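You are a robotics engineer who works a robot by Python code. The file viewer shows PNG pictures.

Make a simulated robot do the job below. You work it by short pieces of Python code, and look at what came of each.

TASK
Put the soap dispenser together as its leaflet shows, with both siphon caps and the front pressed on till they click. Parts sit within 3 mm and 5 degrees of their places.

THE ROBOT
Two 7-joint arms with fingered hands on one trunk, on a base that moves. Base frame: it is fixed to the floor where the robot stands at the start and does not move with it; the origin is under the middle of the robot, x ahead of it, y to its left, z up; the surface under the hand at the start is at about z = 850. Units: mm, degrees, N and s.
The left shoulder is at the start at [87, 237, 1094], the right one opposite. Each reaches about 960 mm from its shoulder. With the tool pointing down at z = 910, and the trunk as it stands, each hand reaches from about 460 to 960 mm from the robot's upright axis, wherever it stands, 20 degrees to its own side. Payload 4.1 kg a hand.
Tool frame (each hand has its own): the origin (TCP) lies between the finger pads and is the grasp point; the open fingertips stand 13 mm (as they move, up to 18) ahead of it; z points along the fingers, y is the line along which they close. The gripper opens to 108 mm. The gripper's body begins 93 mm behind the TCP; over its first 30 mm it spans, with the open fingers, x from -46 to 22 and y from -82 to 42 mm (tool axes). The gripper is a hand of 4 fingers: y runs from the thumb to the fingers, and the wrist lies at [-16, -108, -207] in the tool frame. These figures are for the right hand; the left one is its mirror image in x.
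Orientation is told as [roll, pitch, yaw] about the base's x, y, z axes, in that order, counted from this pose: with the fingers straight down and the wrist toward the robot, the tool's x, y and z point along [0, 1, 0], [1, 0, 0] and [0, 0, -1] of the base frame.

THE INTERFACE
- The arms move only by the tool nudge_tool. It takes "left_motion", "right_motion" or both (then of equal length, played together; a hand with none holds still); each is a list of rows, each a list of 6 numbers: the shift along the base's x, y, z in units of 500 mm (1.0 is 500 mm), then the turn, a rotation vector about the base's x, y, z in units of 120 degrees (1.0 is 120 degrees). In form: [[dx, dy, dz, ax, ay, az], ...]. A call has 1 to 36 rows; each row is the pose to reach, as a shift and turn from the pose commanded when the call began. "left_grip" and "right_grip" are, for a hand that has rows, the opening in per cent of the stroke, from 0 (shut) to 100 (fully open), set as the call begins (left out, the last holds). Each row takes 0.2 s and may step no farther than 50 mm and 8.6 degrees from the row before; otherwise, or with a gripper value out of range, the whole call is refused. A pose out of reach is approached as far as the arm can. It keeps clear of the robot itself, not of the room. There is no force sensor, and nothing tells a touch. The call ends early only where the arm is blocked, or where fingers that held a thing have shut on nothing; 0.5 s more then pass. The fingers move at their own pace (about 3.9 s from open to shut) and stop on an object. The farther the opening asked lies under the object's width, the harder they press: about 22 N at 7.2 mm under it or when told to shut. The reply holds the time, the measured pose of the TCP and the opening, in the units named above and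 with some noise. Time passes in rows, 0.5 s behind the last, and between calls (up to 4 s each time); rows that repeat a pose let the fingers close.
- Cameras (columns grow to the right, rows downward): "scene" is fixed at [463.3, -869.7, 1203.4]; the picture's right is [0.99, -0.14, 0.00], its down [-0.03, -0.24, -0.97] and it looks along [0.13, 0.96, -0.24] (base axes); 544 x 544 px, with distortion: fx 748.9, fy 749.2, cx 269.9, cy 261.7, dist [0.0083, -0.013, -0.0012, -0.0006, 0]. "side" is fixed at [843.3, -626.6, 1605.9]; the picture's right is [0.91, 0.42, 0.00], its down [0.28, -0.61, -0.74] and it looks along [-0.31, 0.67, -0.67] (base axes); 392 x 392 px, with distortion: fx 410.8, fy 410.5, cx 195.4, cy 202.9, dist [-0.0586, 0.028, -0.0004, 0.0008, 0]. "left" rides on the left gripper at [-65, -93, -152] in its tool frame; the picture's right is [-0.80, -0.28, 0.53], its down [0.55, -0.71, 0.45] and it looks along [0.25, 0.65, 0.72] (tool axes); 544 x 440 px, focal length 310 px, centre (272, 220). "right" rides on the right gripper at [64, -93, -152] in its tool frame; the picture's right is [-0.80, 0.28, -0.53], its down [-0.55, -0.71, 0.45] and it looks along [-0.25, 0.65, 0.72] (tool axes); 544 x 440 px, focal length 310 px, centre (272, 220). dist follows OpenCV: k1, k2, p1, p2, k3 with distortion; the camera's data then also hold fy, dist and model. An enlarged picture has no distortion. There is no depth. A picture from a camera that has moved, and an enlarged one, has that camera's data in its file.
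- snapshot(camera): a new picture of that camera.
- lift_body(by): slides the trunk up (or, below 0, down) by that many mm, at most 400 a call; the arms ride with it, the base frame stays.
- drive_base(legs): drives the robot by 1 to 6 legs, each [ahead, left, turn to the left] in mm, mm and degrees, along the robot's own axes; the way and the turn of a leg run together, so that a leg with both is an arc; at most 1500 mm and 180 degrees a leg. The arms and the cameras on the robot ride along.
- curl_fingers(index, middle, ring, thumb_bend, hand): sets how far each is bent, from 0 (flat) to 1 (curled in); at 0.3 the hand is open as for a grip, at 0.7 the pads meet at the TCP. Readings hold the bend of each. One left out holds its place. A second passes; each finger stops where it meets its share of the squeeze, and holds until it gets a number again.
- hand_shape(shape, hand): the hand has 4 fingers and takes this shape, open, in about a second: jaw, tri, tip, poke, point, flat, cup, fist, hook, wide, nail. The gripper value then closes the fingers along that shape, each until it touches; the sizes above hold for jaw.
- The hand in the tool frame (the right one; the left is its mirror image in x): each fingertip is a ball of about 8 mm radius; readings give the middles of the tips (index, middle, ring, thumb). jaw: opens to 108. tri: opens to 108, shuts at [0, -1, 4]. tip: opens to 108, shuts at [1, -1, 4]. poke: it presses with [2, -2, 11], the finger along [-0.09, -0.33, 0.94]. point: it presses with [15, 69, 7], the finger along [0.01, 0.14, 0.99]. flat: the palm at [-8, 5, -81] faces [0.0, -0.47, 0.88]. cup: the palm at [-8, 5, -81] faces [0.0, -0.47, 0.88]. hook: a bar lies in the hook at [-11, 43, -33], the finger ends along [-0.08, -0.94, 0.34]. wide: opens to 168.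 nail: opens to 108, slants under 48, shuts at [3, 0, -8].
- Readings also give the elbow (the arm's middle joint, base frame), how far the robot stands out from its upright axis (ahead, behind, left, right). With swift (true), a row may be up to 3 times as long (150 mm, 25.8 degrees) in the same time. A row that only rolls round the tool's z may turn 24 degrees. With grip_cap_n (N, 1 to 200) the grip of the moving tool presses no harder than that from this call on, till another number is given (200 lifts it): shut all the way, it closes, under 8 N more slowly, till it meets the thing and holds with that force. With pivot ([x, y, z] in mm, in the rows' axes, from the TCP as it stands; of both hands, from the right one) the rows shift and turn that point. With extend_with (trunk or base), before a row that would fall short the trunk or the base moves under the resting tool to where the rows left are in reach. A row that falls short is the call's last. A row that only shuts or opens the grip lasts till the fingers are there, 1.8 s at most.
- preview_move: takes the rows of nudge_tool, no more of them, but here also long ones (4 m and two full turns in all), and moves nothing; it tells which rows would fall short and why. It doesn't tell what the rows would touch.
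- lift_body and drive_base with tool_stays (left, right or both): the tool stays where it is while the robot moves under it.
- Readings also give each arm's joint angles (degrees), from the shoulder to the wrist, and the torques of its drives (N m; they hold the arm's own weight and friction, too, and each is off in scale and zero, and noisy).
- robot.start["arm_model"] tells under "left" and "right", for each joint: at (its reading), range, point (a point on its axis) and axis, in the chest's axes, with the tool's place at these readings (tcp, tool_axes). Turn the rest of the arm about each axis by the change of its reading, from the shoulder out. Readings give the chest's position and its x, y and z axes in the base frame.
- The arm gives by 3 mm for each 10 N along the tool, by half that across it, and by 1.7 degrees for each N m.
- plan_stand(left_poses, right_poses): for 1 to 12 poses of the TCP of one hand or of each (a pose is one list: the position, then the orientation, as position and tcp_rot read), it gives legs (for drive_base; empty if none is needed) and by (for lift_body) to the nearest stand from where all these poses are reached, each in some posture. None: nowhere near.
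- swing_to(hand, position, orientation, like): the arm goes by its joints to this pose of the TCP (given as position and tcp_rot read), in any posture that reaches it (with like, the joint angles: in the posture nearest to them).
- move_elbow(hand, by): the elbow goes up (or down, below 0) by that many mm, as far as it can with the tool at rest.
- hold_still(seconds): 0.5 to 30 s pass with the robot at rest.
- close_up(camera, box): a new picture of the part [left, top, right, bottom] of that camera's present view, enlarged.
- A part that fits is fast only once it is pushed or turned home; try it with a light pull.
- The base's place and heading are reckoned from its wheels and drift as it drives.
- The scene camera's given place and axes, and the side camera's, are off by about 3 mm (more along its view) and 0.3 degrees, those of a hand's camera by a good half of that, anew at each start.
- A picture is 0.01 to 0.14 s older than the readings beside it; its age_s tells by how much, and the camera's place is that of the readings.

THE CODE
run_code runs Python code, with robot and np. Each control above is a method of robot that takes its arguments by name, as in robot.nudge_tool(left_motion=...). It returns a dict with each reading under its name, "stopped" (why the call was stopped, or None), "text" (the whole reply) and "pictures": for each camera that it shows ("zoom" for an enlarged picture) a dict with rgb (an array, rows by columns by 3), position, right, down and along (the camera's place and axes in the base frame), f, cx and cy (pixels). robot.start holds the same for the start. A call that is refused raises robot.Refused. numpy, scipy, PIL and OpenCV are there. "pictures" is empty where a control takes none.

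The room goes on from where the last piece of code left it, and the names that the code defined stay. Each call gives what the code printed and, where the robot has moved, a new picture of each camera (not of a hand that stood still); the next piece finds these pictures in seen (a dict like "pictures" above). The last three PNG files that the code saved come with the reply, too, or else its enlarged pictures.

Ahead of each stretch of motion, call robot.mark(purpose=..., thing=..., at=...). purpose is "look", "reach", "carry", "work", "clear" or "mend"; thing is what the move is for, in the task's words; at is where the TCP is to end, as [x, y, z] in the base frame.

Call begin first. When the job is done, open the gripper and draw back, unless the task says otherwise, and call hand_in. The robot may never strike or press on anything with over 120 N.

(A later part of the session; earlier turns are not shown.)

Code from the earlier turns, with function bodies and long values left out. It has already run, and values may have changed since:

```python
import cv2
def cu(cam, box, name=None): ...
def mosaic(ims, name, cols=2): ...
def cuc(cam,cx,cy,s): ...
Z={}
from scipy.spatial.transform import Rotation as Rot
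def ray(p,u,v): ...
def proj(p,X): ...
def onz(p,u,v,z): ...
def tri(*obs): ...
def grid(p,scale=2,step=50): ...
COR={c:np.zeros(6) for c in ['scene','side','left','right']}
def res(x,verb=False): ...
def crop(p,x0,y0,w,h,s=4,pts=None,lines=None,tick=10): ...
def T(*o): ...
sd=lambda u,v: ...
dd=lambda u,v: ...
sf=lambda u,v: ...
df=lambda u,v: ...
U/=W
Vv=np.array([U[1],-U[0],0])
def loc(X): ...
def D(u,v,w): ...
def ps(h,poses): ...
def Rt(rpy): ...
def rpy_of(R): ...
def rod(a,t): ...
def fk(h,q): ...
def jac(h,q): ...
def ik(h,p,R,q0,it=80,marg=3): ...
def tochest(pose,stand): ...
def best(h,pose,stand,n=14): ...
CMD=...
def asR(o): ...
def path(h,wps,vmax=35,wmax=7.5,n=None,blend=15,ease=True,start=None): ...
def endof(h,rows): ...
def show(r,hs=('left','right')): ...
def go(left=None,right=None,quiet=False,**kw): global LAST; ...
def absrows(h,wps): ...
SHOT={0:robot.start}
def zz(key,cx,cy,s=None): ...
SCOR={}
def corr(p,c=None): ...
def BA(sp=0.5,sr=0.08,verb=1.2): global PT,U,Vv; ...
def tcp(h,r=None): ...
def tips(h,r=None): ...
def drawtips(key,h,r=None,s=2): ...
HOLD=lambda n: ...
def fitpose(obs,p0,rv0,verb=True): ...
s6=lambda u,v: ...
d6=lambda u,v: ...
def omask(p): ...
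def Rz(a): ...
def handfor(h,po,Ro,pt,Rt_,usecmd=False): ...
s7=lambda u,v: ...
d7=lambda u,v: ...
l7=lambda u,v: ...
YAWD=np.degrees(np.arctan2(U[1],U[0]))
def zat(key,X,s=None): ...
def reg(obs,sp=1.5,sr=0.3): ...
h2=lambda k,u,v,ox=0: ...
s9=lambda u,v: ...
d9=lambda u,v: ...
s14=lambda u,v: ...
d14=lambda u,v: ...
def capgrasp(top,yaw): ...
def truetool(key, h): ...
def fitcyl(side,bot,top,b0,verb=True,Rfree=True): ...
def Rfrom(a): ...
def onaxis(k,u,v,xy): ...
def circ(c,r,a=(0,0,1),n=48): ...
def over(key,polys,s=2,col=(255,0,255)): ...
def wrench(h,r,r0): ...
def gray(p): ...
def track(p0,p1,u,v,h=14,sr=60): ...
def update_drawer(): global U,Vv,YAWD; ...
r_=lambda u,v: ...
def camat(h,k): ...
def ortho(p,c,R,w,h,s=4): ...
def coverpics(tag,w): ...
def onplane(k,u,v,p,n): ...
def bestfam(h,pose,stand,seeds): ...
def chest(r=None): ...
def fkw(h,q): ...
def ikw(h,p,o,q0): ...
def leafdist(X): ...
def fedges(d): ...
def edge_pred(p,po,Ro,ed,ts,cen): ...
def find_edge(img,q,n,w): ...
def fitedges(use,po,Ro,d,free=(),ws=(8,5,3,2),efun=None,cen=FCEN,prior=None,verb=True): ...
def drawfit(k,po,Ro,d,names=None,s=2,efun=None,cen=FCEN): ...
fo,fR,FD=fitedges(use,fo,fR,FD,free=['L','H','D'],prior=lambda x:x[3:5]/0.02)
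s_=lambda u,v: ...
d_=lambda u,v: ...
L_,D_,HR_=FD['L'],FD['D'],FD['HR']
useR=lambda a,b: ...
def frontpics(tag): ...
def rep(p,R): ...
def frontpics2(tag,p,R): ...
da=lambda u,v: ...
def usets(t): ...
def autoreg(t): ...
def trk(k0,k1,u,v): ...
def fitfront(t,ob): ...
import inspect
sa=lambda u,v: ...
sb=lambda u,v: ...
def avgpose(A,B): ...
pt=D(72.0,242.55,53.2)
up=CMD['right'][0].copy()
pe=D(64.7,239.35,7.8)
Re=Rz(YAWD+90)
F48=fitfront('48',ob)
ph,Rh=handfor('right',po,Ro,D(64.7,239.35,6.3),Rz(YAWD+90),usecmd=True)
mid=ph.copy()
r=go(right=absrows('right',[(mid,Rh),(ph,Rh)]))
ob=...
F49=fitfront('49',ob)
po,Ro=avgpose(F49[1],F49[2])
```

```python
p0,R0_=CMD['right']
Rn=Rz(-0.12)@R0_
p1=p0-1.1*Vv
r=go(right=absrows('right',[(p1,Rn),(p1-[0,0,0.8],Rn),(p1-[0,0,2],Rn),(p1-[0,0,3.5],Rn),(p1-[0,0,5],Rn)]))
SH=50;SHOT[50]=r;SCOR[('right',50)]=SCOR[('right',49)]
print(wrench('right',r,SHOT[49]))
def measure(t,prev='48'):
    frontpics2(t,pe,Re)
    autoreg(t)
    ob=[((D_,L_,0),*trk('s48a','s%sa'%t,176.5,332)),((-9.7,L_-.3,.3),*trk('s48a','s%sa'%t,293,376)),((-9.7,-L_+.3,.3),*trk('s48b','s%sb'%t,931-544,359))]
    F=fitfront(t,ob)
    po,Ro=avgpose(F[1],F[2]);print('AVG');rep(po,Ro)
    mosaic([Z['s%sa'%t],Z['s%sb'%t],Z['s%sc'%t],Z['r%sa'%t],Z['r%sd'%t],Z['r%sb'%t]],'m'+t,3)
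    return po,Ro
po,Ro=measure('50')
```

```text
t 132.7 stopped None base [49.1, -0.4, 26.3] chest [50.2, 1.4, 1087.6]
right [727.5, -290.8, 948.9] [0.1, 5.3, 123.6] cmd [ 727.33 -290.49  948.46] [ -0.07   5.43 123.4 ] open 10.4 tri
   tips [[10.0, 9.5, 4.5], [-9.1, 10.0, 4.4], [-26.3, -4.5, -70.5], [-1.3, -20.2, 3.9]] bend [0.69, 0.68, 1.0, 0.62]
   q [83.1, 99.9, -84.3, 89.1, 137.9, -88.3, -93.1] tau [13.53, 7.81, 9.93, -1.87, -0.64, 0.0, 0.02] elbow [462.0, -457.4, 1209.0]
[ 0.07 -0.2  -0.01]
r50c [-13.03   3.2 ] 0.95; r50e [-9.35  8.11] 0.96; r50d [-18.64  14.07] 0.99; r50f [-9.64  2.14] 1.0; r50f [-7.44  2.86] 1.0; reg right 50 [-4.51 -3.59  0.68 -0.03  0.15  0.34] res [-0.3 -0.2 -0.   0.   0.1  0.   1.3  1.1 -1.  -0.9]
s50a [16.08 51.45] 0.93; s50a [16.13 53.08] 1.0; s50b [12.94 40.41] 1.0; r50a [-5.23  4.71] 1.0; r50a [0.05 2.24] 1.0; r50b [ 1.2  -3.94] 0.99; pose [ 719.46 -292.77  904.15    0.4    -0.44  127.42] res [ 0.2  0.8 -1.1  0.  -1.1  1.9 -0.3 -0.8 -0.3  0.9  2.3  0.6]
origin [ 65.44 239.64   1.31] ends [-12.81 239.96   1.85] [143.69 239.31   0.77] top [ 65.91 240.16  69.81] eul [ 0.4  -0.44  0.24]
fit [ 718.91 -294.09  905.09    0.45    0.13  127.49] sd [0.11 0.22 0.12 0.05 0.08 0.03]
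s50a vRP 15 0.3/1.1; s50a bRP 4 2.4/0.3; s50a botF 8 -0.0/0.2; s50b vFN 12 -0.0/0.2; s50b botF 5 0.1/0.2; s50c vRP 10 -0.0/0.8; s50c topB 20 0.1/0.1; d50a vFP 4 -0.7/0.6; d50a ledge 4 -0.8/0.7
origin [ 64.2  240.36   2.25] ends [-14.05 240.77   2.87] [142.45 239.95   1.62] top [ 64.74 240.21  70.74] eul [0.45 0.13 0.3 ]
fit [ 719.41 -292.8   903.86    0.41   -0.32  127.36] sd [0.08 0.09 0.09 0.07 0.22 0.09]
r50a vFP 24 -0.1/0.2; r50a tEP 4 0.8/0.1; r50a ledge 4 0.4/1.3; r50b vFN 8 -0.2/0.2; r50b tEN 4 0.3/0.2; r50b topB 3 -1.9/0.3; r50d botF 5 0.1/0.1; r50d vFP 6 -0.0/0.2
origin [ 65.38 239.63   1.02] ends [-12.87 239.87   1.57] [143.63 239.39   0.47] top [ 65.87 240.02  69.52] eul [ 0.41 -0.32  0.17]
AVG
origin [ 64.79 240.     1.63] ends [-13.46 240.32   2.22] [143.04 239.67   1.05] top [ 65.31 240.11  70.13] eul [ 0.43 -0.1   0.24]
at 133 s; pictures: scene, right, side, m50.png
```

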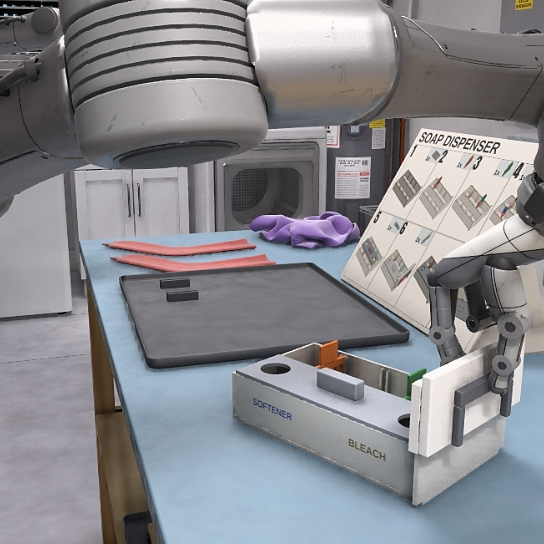

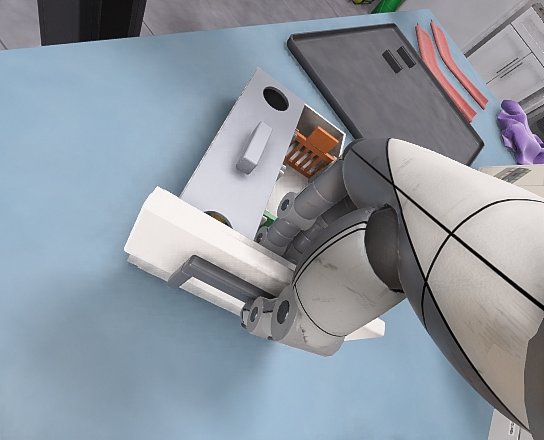

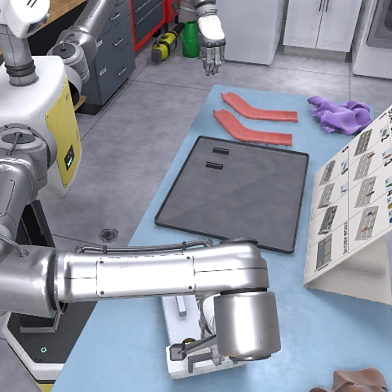

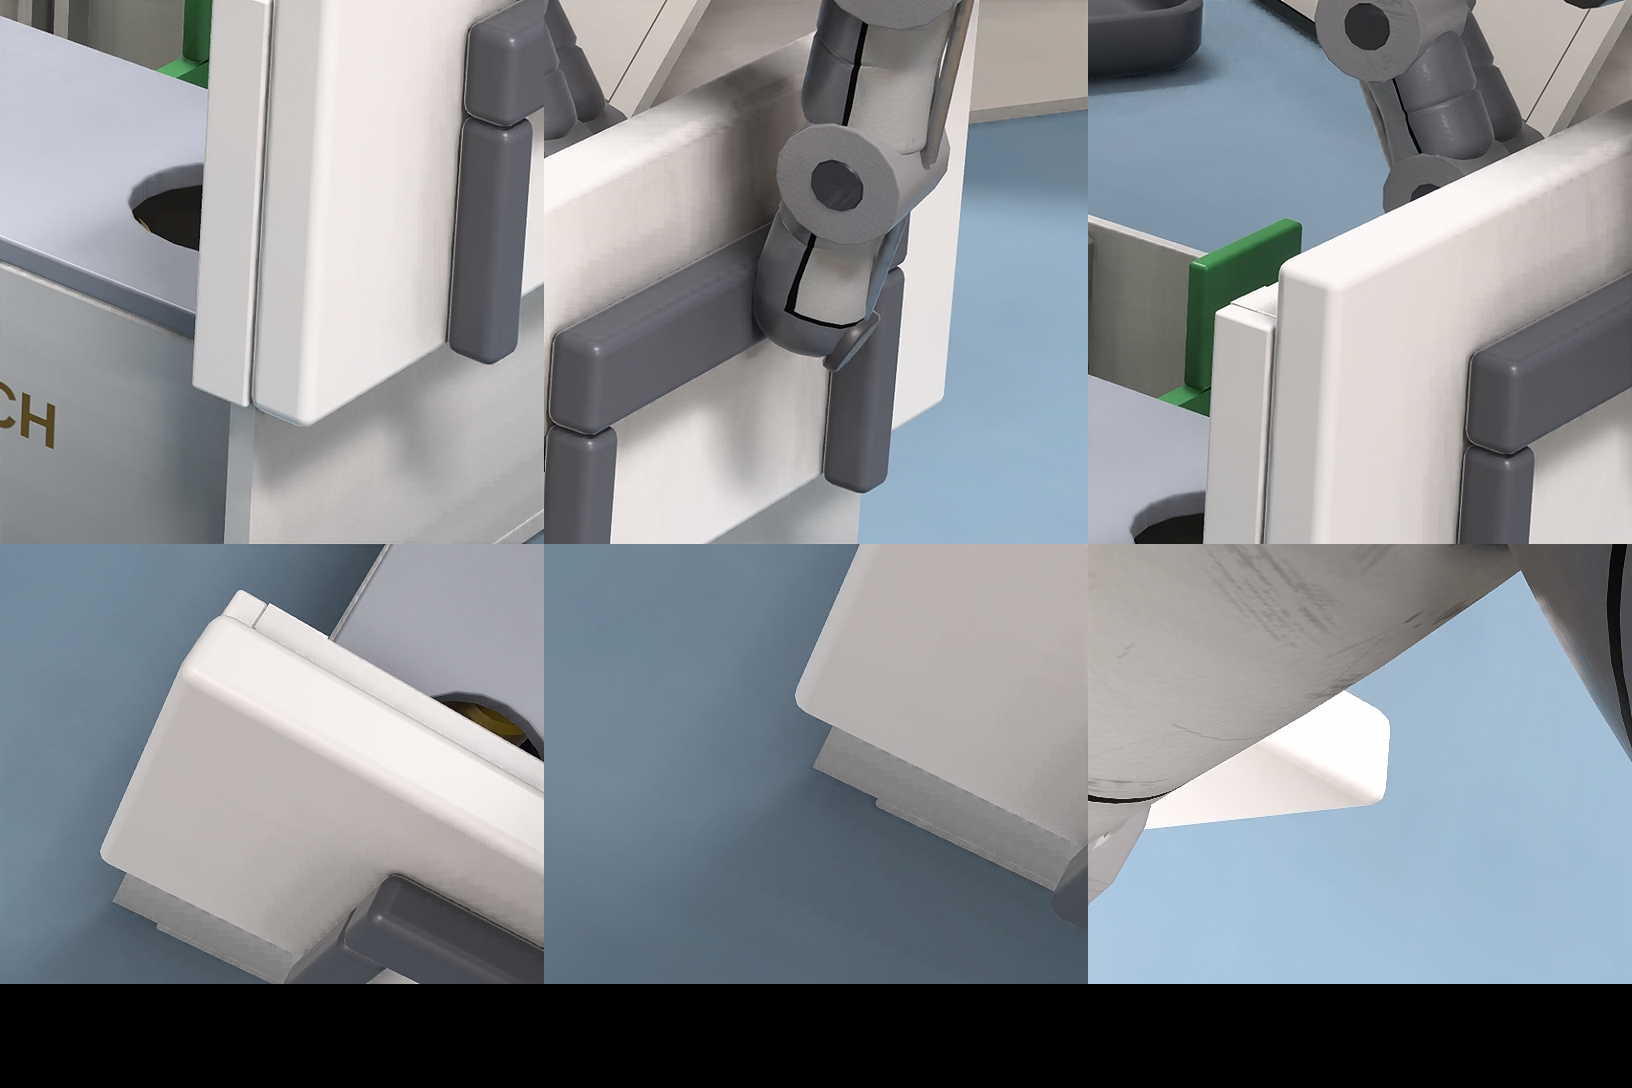

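```python
p0,R0_=CMD['right']
p1=p0-[0,0,20]-0.3*U-0.2*Vv
robot.mark(purpose='carry',thing='front',at=p1.tolist())
r=go(right=path('right',[(p1,None)],vmax=5))
SH=51;SHOT[51]=r;SCOR[('right',51)]=SCOR[('right',50)]
print(wrench('right',r,SHOT[50]))
print([loc(t) for t in tips('right')])
pe=D(64.7,239.8,-18.4)
frontpics2('51',pe,Re)
uS,uR=usets('51')
pb,Rb,_=fitedges(uS,pe+0.6*np.array([0,0,1])+0.35*Vv-0.5*U,Re,FD,ws=(9,6,4,3,2));rep(pb,Rb)
mosaic([Z['s51a'],Z['s51b'],Z['s51c'],Z['r51a'],Z['r51d'],Z['r51b']],'m51',3)
```

```text
t 134.6 stopped None base [49.1, -0.4, 26.3] chest [50.2, 1.4, 1087.6]
right [727.6, -289.9, 930.2] [0.0, 5.3, 123.7] cmd [ 726.97 -290.52  928.46] [ -0.07   5.43 123.4 ] open 11.4 tri
   tips [[10.0, 9.5, 4.5], [-8.7, 10.9, 3.9], [-26.3, -4.5, -70.5], [-1.3, -20.2, 3.9]] bend [0.69, 0.68, 1.0, 0.62]
   q [81.0, 99.6, -84.8, 89.8, 137.7, -85.7, -94.4] tau [12.84, 9.24, 9.14, -2.24, -0.64, 0.01, 0.05] elbow [467.6, -458.4, 1205.1]
[-0.38 -0.2  -0.79]
[array([ 64.22, 232.64,  22.  ]), array([ 82.98, 232.33,  22.47]), array([100.03, 241.85,  97.97]), array([ 73.71, 262.79,  25.34])]
fit [ 718.92 -294.16  885.19    0.16    0.47  127.45] sd [0.12 0.23 0.14 0.05 0.08 0.03]
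s51a vRP 15 0.1/0.4; s51a bRP 4 2.1/0.3; s51a botF 8 0.0/0.1; s51b vFN 12 0.0/0.2; s51b botF 5 -0.0/0.2; s51c vRP 10 -0.1/0.9; s51c topB 20 0.2/0.2; d51a vFP 4 -0.8/0.6; d51a ledge 4 -0.8/0.4
origin [ 64.16 240.42 -17.66] ends [-14.09 240.77 -17.44] [142.42 240.06 -17.88] top [ 64.35 239.86  50.84] eul [0.16 0.47 0.26]
at 135 s; pictures: scene, right, side, m51.png
```

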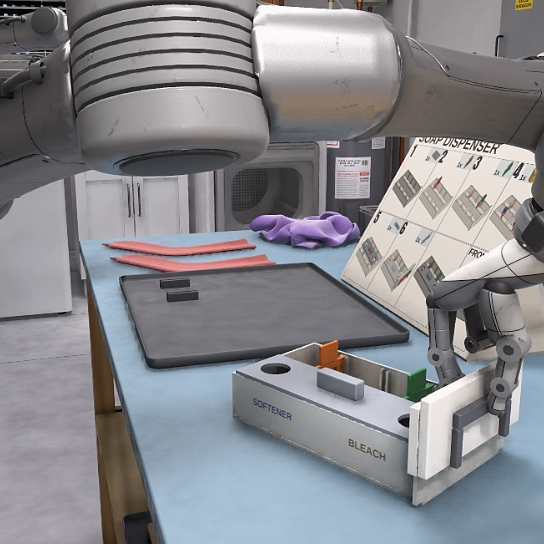

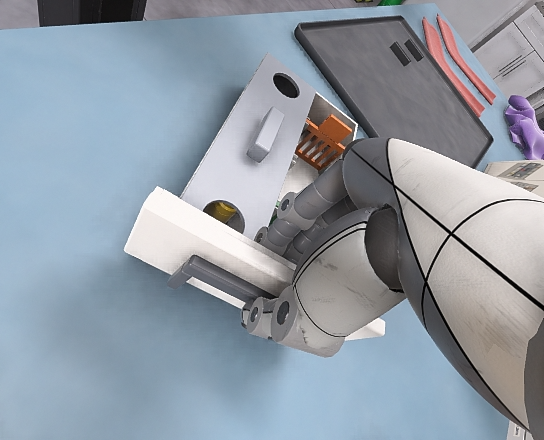

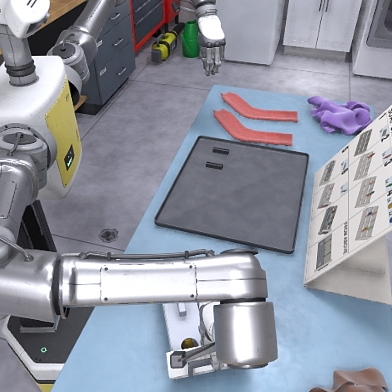

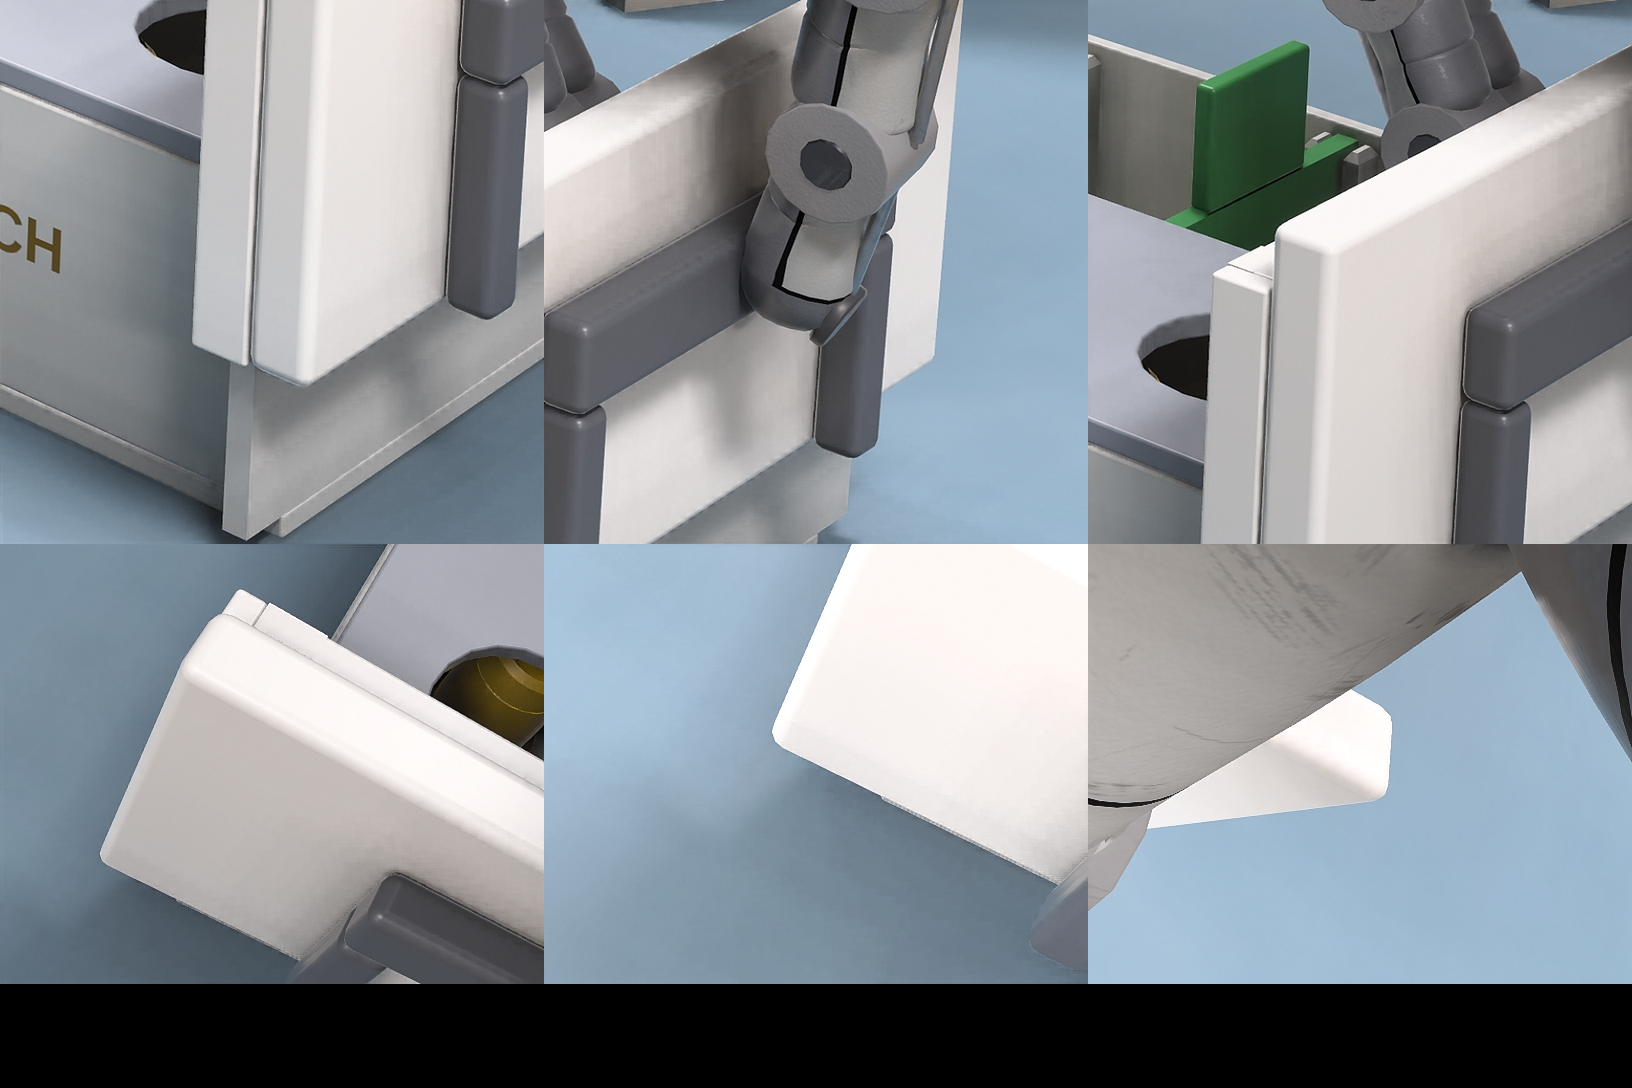

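```python
robot.mark(purpose='clear',thing='front',at=(CMD['right'][0]-[0,0,2]).tolist())
p1=CMD['right'][0]-[0,0,2]
r=go(right=absrows('right',[(p1+[0,0,1],CMD['right'][1])]+[(p1,CMD['right'][1])]*4),right_grip=36)
SH=52;SHOT[52]=r;SCOR[('right',52)]=SCOR[('right',51)]
print(wrench('right',r,SHOT[50]))
print([loc(t) for t in tips('right')])
pe=D(64.7,239.8,-45)
frontpics2('52',pe,Re)
mosaic([Z['s52a'],Z['s52b'],Z['s52c'],Z['r52a'],Z['r52d'],Z['r52b']],'m52',3)
```

```text
t 136.1 stopped None base [49.1, -0.4, 26.3] chest [50.1, 1.4, 1087.6]
right [727.0, -290.7, 927.0] [-0.1, 5.3, 123.6] cmd [ 726.97 -290.52  926.46] [ -0.07   5.43 123.4 ] open 38.8 tri
   tips [[9.6, 28.5, 4.4], [-10.0, 27.9, 4.1], [-27.1, -7.5, -60.0], [-2.3, -29.5, 2.9]] bend [0.55, 0.55, 0.95, 0.55]
   q [80.8, 99.6, -84.8, 90.0, 137.6, -85.5, -94.4] tau [11.96, 7.37, 9.39, -1.92, -0.63, -0.02, 0.1] elbow [463.2, -457.0, 1202.6]
[-0.48  0.24 -2.06]
[array([ 64.87, 214.03,  17.13]), array([ 84.4 , 215.82,  17.52]), array([ 99.52, 246.16,  84.64]), array([ 73.14, 272.28,  24.  ])]
at 136 s; pictures: scene, right, side, m52.png
```

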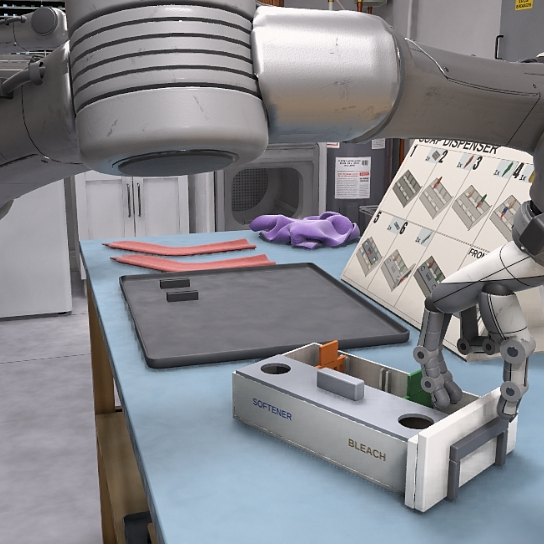

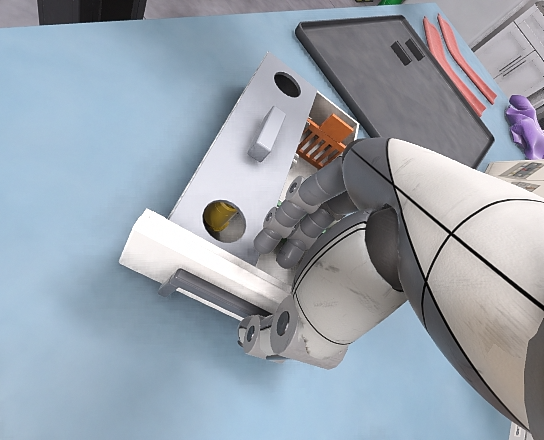

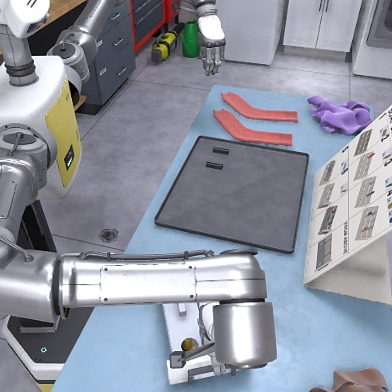

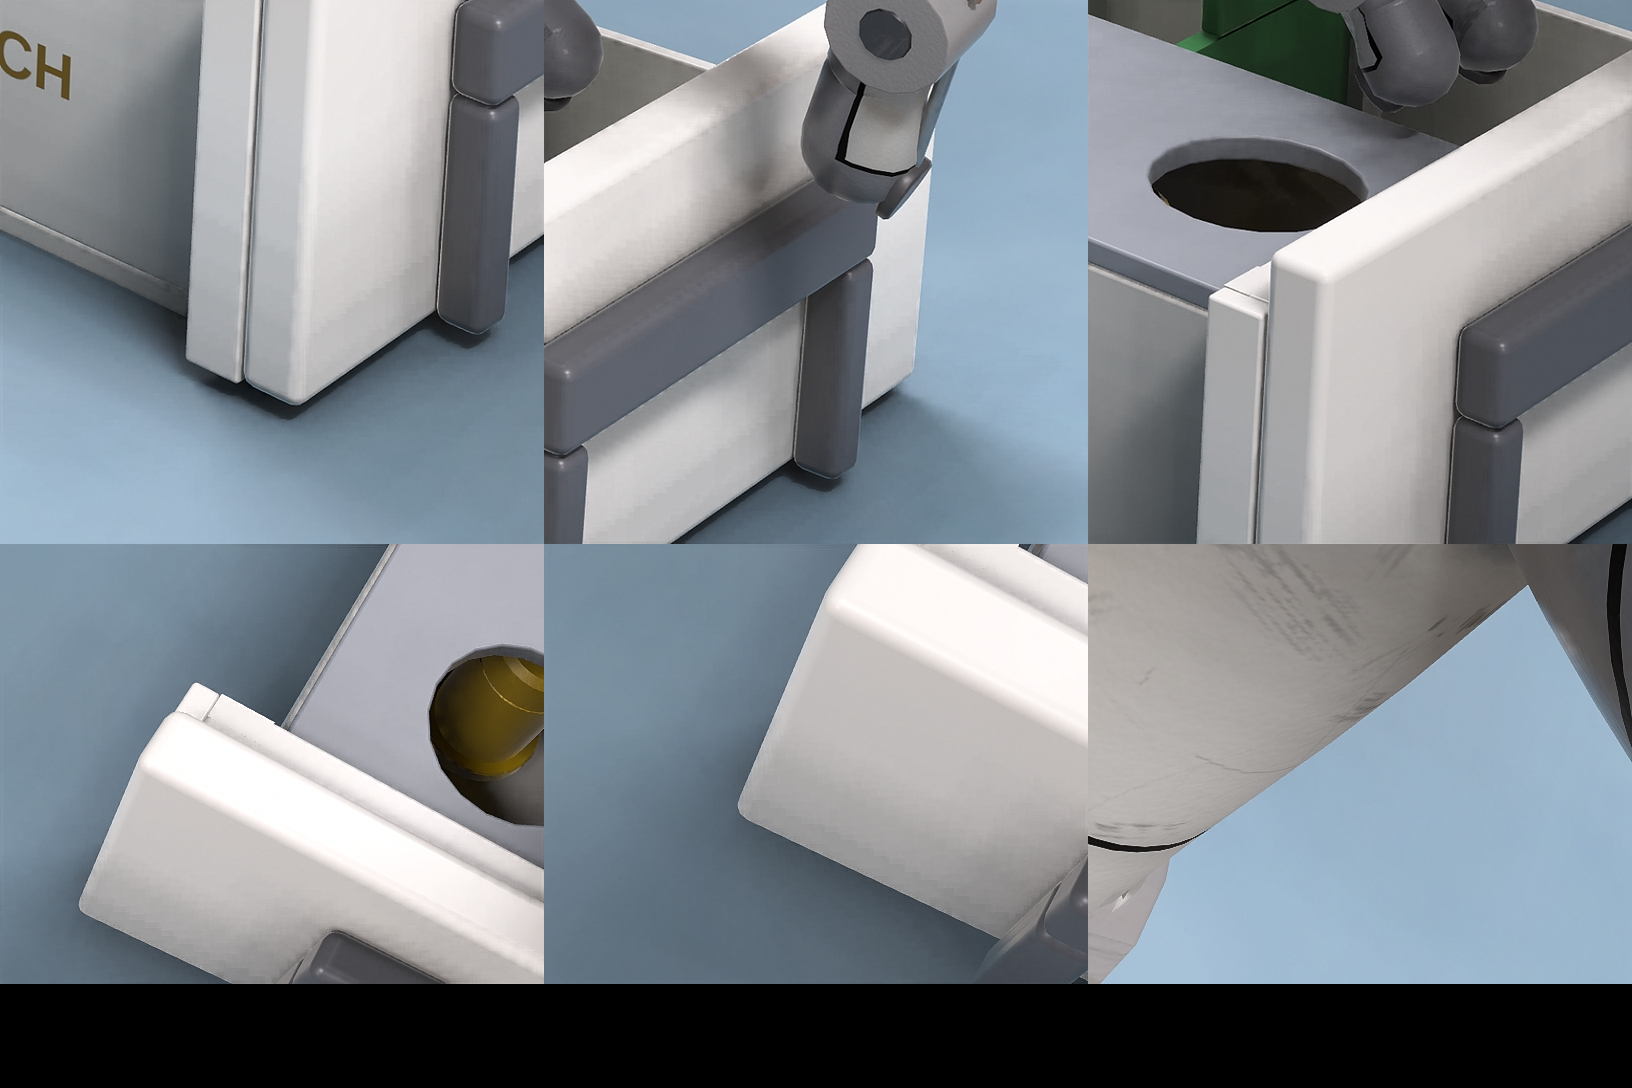

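```python
uS,uR=usets('52')
del uS['d52a']
pb,Rb,_=fitedges(uS,D(64.2,240.4,-47.6),Re,FD,ws=(9,6,4,3,2));rep(pb,Rb)
FB52=(pb,Rb)
mosaic([drawfit('s52a',pb,Rb,FD,uS['s52a'],s=1),drawfit('s52b',pb,Rb,FD,uS['s52b'],s=1),drawfit('s52c',pb,Rb,FD,uS['s52c'],s=1)],'f52',3)
zat('s52e',D(0,10,-25),91);zat('s52f',D(30,120,10),91);zat('s52g',D(0,190,-35),91);zat('s52h',D(64,240,25),91)
mosaic([Z['s52e'],Z['s52f'],Z['s52g'],Z['s52h']],'g52',2)
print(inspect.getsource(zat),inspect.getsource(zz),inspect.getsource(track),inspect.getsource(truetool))
```

```text
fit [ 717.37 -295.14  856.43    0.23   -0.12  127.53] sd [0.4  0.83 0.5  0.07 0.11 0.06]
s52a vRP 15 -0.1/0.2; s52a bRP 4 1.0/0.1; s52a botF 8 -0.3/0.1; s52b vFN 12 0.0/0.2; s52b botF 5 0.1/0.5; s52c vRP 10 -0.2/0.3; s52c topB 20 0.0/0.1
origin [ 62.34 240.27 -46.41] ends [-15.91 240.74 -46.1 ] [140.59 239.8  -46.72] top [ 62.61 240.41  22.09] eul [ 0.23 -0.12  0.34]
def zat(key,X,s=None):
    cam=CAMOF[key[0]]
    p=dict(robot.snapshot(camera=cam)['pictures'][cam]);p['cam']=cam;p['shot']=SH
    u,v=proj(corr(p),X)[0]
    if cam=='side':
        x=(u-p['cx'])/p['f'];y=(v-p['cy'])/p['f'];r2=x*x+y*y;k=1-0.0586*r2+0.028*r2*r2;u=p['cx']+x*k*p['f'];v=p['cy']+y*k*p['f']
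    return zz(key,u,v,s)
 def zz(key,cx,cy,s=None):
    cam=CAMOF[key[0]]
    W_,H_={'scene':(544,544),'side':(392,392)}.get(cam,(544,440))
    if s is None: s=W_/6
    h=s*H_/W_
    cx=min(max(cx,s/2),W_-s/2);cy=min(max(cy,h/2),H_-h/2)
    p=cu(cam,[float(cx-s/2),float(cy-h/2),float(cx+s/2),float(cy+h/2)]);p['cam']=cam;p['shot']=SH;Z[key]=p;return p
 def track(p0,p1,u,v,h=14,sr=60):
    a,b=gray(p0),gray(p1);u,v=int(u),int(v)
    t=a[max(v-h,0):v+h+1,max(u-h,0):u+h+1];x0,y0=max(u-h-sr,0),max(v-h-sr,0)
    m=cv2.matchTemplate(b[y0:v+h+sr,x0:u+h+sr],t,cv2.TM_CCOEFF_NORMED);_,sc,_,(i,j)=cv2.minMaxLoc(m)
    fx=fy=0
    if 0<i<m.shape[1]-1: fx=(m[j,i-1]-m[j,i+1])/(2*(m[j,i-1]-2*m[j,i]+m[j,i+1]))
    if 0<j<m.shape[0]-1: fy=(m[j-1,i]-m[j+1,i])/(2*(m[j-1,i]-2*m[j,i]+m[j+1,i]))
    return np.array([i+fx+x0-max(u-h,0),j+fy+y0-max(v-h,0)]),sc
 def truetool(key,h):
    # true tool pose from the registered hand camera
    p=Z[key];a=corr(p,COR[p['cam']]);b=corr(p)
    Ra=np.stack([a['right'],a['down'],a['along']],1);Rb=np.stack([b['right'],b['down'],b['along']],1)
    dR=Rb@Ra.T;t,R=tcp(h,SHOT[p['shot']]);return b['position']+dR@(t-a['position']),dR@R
at 136 s; pictures: f52.png, g52.png
```

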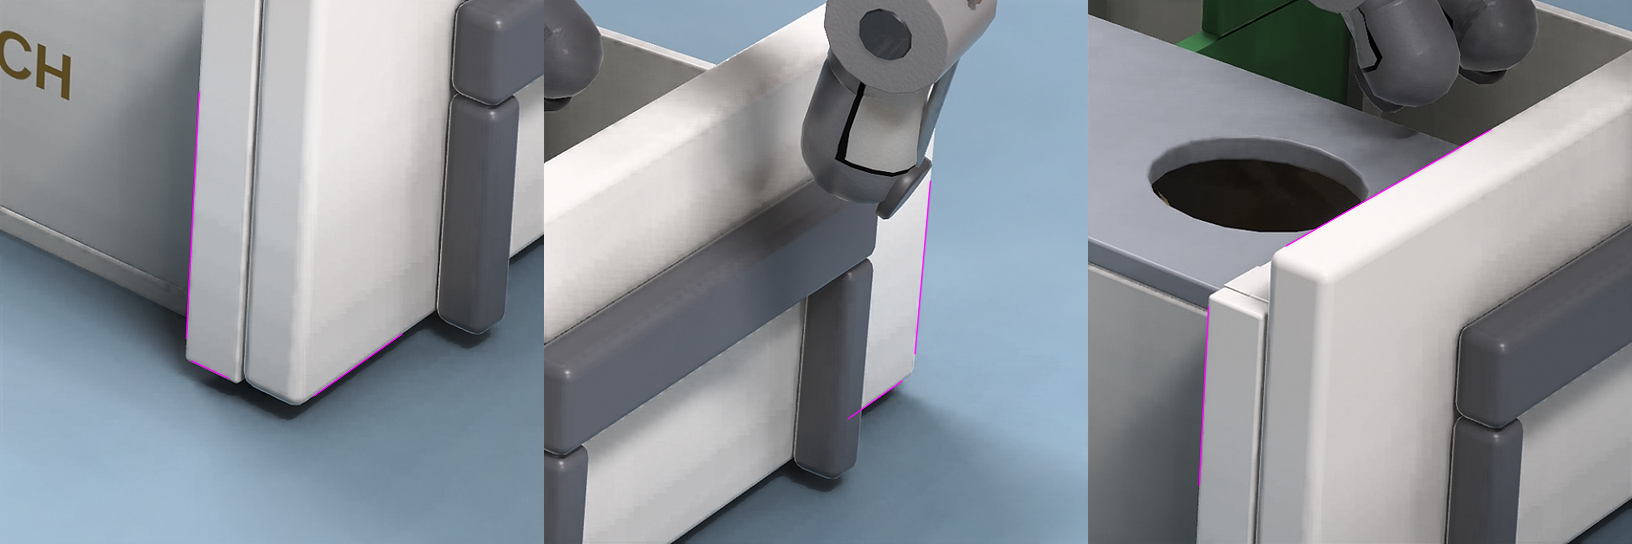

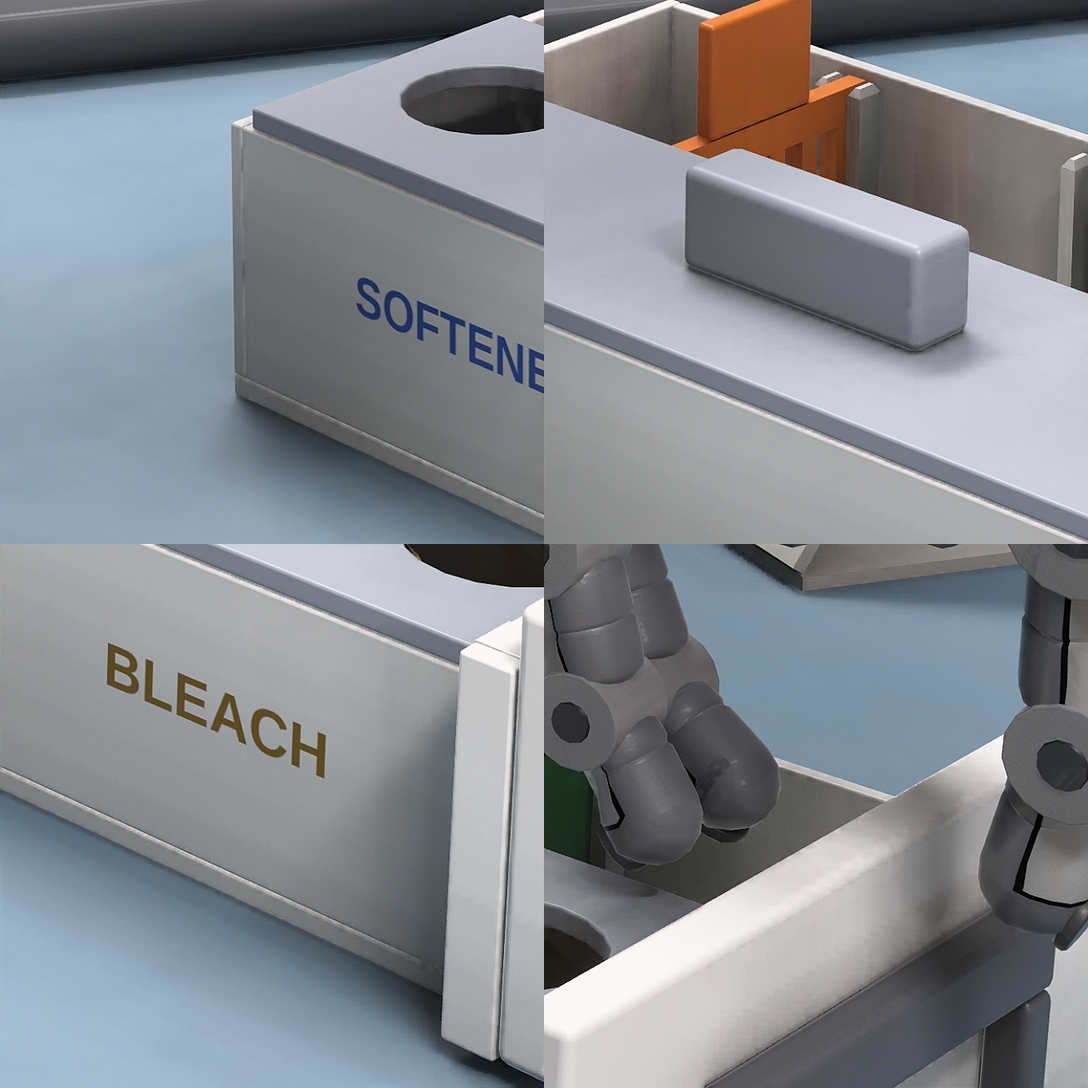

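```python
print('true tool',loc(truetool('r50a','right')[0]),loc(tcp('right',SHOT[50])[0]))
Rp=Rt([0,0,YAWD+90-1.0])
pa=D(70,243.7,37.5);pc=D(70,243.7,31.4);pp=D(70,243.7,20)
robot.mark(purpose='reach',thing='front',at=pa.tolist())
p0=CMD['right'][0]
Rmid=Rot.from_matrix(np.array([CMD['right'][1],Rp])).mean().as_matrix()
rows=absrows('right',[(p0+[0,0,5],CMD['right'][1]),(p0+[0,0,11],Rmid),(pa+[0,0,1],Rp),(pa+[0,0,1.5],Rp),(pa+[0,0,0.5],Rp),(pa-[0,0,1],Rp)])
r=go(right=rows,right_grip=0,grip_cap_n=200)
SH=53;SHOT[53]=r;SCOR[('right',53)]=SCOR[('right',52)]
print([loc(t) for t in tips('right')])
pe=D(64.7,239.8,-45)
frontpics2('53',pe,Re);zat('s53h',D(64,240,25),91);zat('r53h',D(64,245,25),130)
mosaic([Z['s53a'],Z['s53h'],Z['r53h']],'m53',3)
```

```text
true tool [ 68.02 241.02  44.76] [ 73.03 242.93  46.06]
t 137.8 stopped None base [49.1, -0.4, 26.3] chest [50.2, 1.4, 1087.6]
right [725.0, -293.2, 940.6] [0.0, -0.1, 126.0] cmd [ 725.55 -293.25  939.34] [  0.     0.   126.19] open 0.3 tri
   tips [[9.3, 5.3, 3.9], [-10.1, 4.1, 4.5], [-27.1, -7.5, -60.0], [0.8, -7.0, 4.6]] bend [0.7, 0.71, 0.95, 0.7]
   q [80.2, 98.4, -83.7, 84.1, 142.8, -91.2, -99.0] tau [12.12, 8.8, 9.53, -1.24, -0.49, 0.03, 0.09] elbow [469.6, -452.4, 1203.0]
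[array([ 60.4 , 237.83,  33.87]), array([ 79.77, 239.43,  33.27]), array([ 96.53, 251.5 ,  97.74]), array([ 68.65, 250.31,  33.15])]
at 138 s; pictures: scene, right, side, m53.png
```

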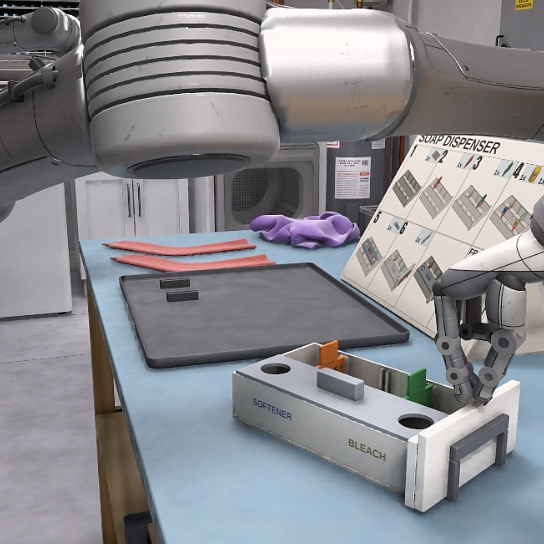

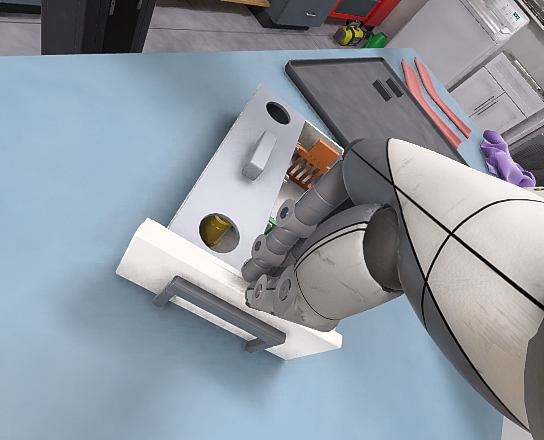

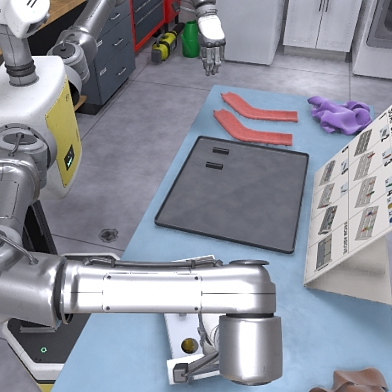

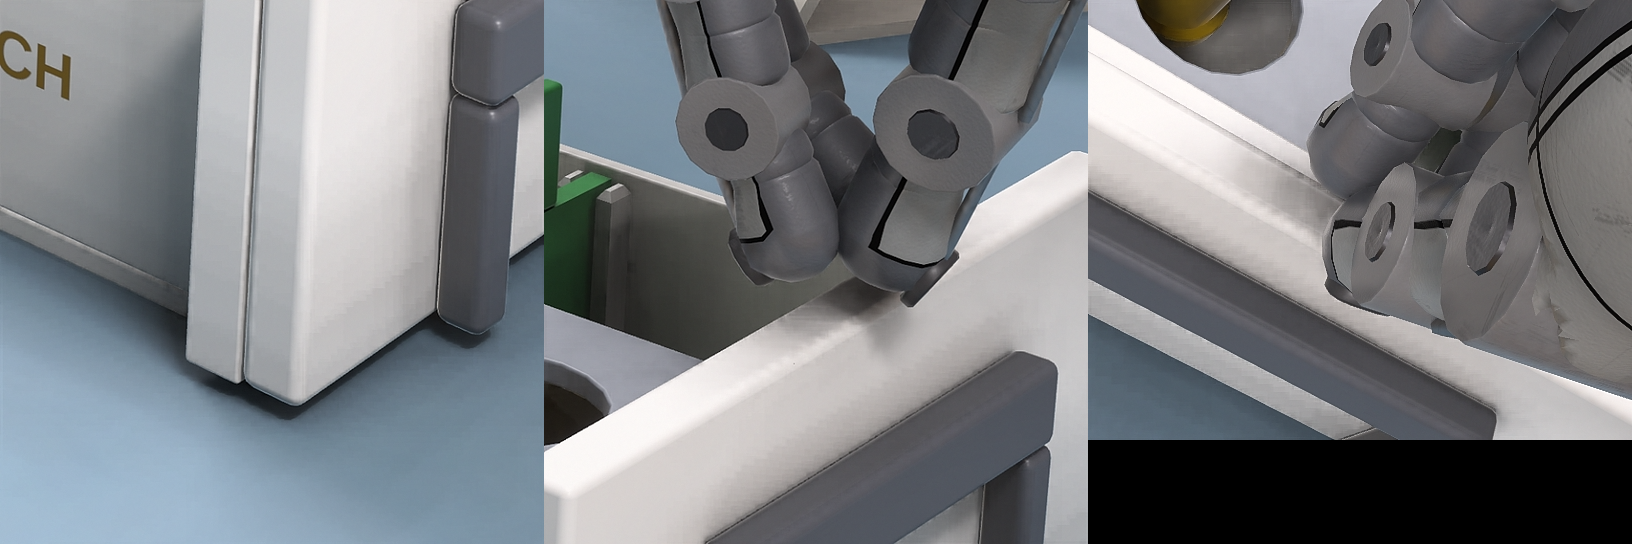

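```python
p=corr(Z['s53h']);im=cv2.resize(p['rgb'],None,fx=2,fy=2,interpolation=cv2.INTER_CUBIC)
for off,col in (((0,0,0),(255,0,0)),((-5,-1.9,-1.3),(0,255,0))):
    for i,t in enumerate(tips('right')):
        if i==2: continue
        X=t+off[0]*U+off[1]*Vv+[0,0,off[2]];q=proj(p,X)[0];rad=8.5*p['f']/((X-p['position'])@p['along'])
        cv2.circle(im,tuple(np.int32(q*2+.5)),int(rad*2),col,1,cv2.LINE_AA)
p2=corr(Z['r53h'],COR['right']);im2=cv2.resize(p2['rgb'],None,fx=1.6,fy=1.6,interpolation=cv2.INTER_CUBIC)
for i,t in enumerate(tips('right')):
    if i==2: continue
    q=proj(p2,t)[0];rad=8.5*p2['f']/((t-p2['position'])@p2['along'])
    cv2.circle(im2,tuple(np.int32(q*1.6+.5)),int(rad*1.6),(255,0,0),1,cv2.LINE_AA)
mosaic([im[100:800,150:1000],im2[:700,:850]],'t53',2)
```

```text
at 138 s; pictures: t53.png
```

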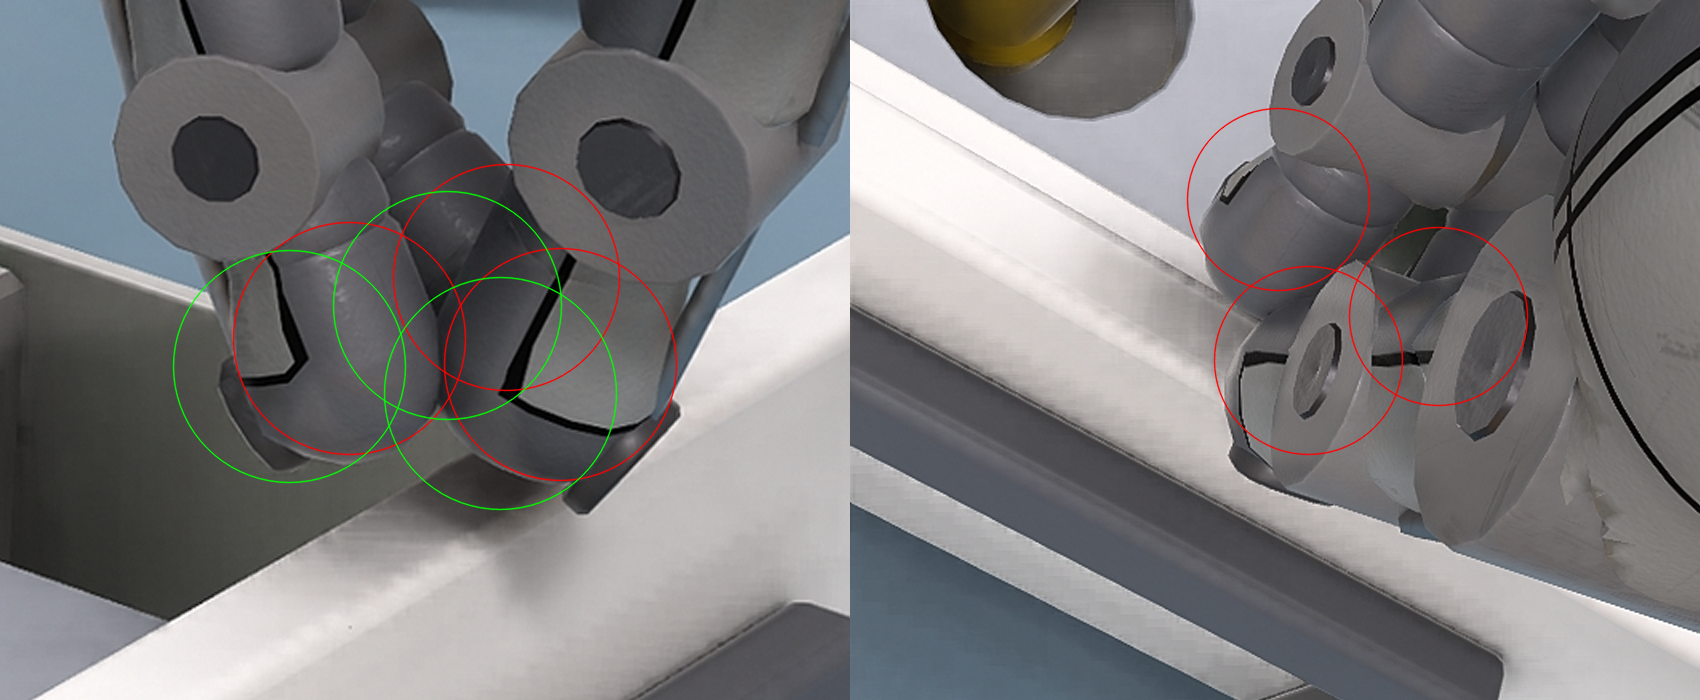

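```python
pp=D(67.5,244.8,20)
robot.mark(purpose='work',thing='front',at=pp.tolist())
r=go(right=absrows('right',[(D(68,244.8,35),Rp)]+[(D(67.5,244.8,w),Rp) for w in (32.5,30,27.5,25,22.5,20)]))
SH=54;SHOT[54]=r;SCOR[('right',54)]=SCOR[('right',53)]
print(wrench('right',r,SHOT[53]),[loc(t) for t in tips('right')])
def frontmove(t,ref='53'):
    frontpics2(t,pe,Re);zat('s%sh'%t,D(64,240,25),91);zat('r%sh'%t,D(64,245,25),130)
    for nm,k,u,v in (('P bot','a',300,404),('handle','a',478,333),('N bot','b',914-544,370),('N handle','b',830-544,476),('P top','c',1275-1088,255),('text','a',50,65),('cover hole','c',1160-1088,170)):
        d,sc=track(Z['s%s%s'%(ref,k)],Z['s%s%s'%(t,k)],u,v,h=16,sr=45);print(nm,np.round(d,1),round(sc,2),end='; ')
    mosaic([Z['s%sa'%t],Z['s%sh'%t],Z['s%sb'%t]],'m'+t,3)
frontmove('54')
```

```text
t 139.7 stopped None base [49.1, -0.4, 26.3] chest [47.6, 3.7, 1086.1]
right [721.9, -295.0, 931.9] [0.1, -0.1, 126.0] cmd [ 724.22 -295.63  922.84] [  0.     0.   126.19] open 0.3 tri
   tips [[7.2, 4.1, 3.7], [-10.7, -3.3, 0.6], [-27.5, -5.6, -67.9], [0.9, -5.1, 2.7]] bend [0.71, 0.73, 1.0, 0.71]
   q [78.9, 98.3, -83.7, 84.3, 142.7, -90.5, -99.8] tau [7.67, 2.56, 3.7, -0.56, -1.28, 2.08, -0.6] elbow [470.7, -454.6, 1199.8]
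[  6.86   1.16 -20.95] [array([ 58.91, 238.64,  25.38]), array([ 76.66, 246.41,  28.43]), array([ 93.53, 249.18,  96.9 ]), array([ 65.02, 247.97,  26.35])]
P bot [3.2 7.3] 0.98; handle [6.9 4.2] 0.93; N bot [3.9 5.2] 0.93; N handle [5.9 4.2] 0.93; P top [0.7 7.7] 1.0; text [0.1 0.2] 1.0; cover hole [0.3 0.4] 1.0;
at 140 s; pictures: scene, right, side, m54.png
```

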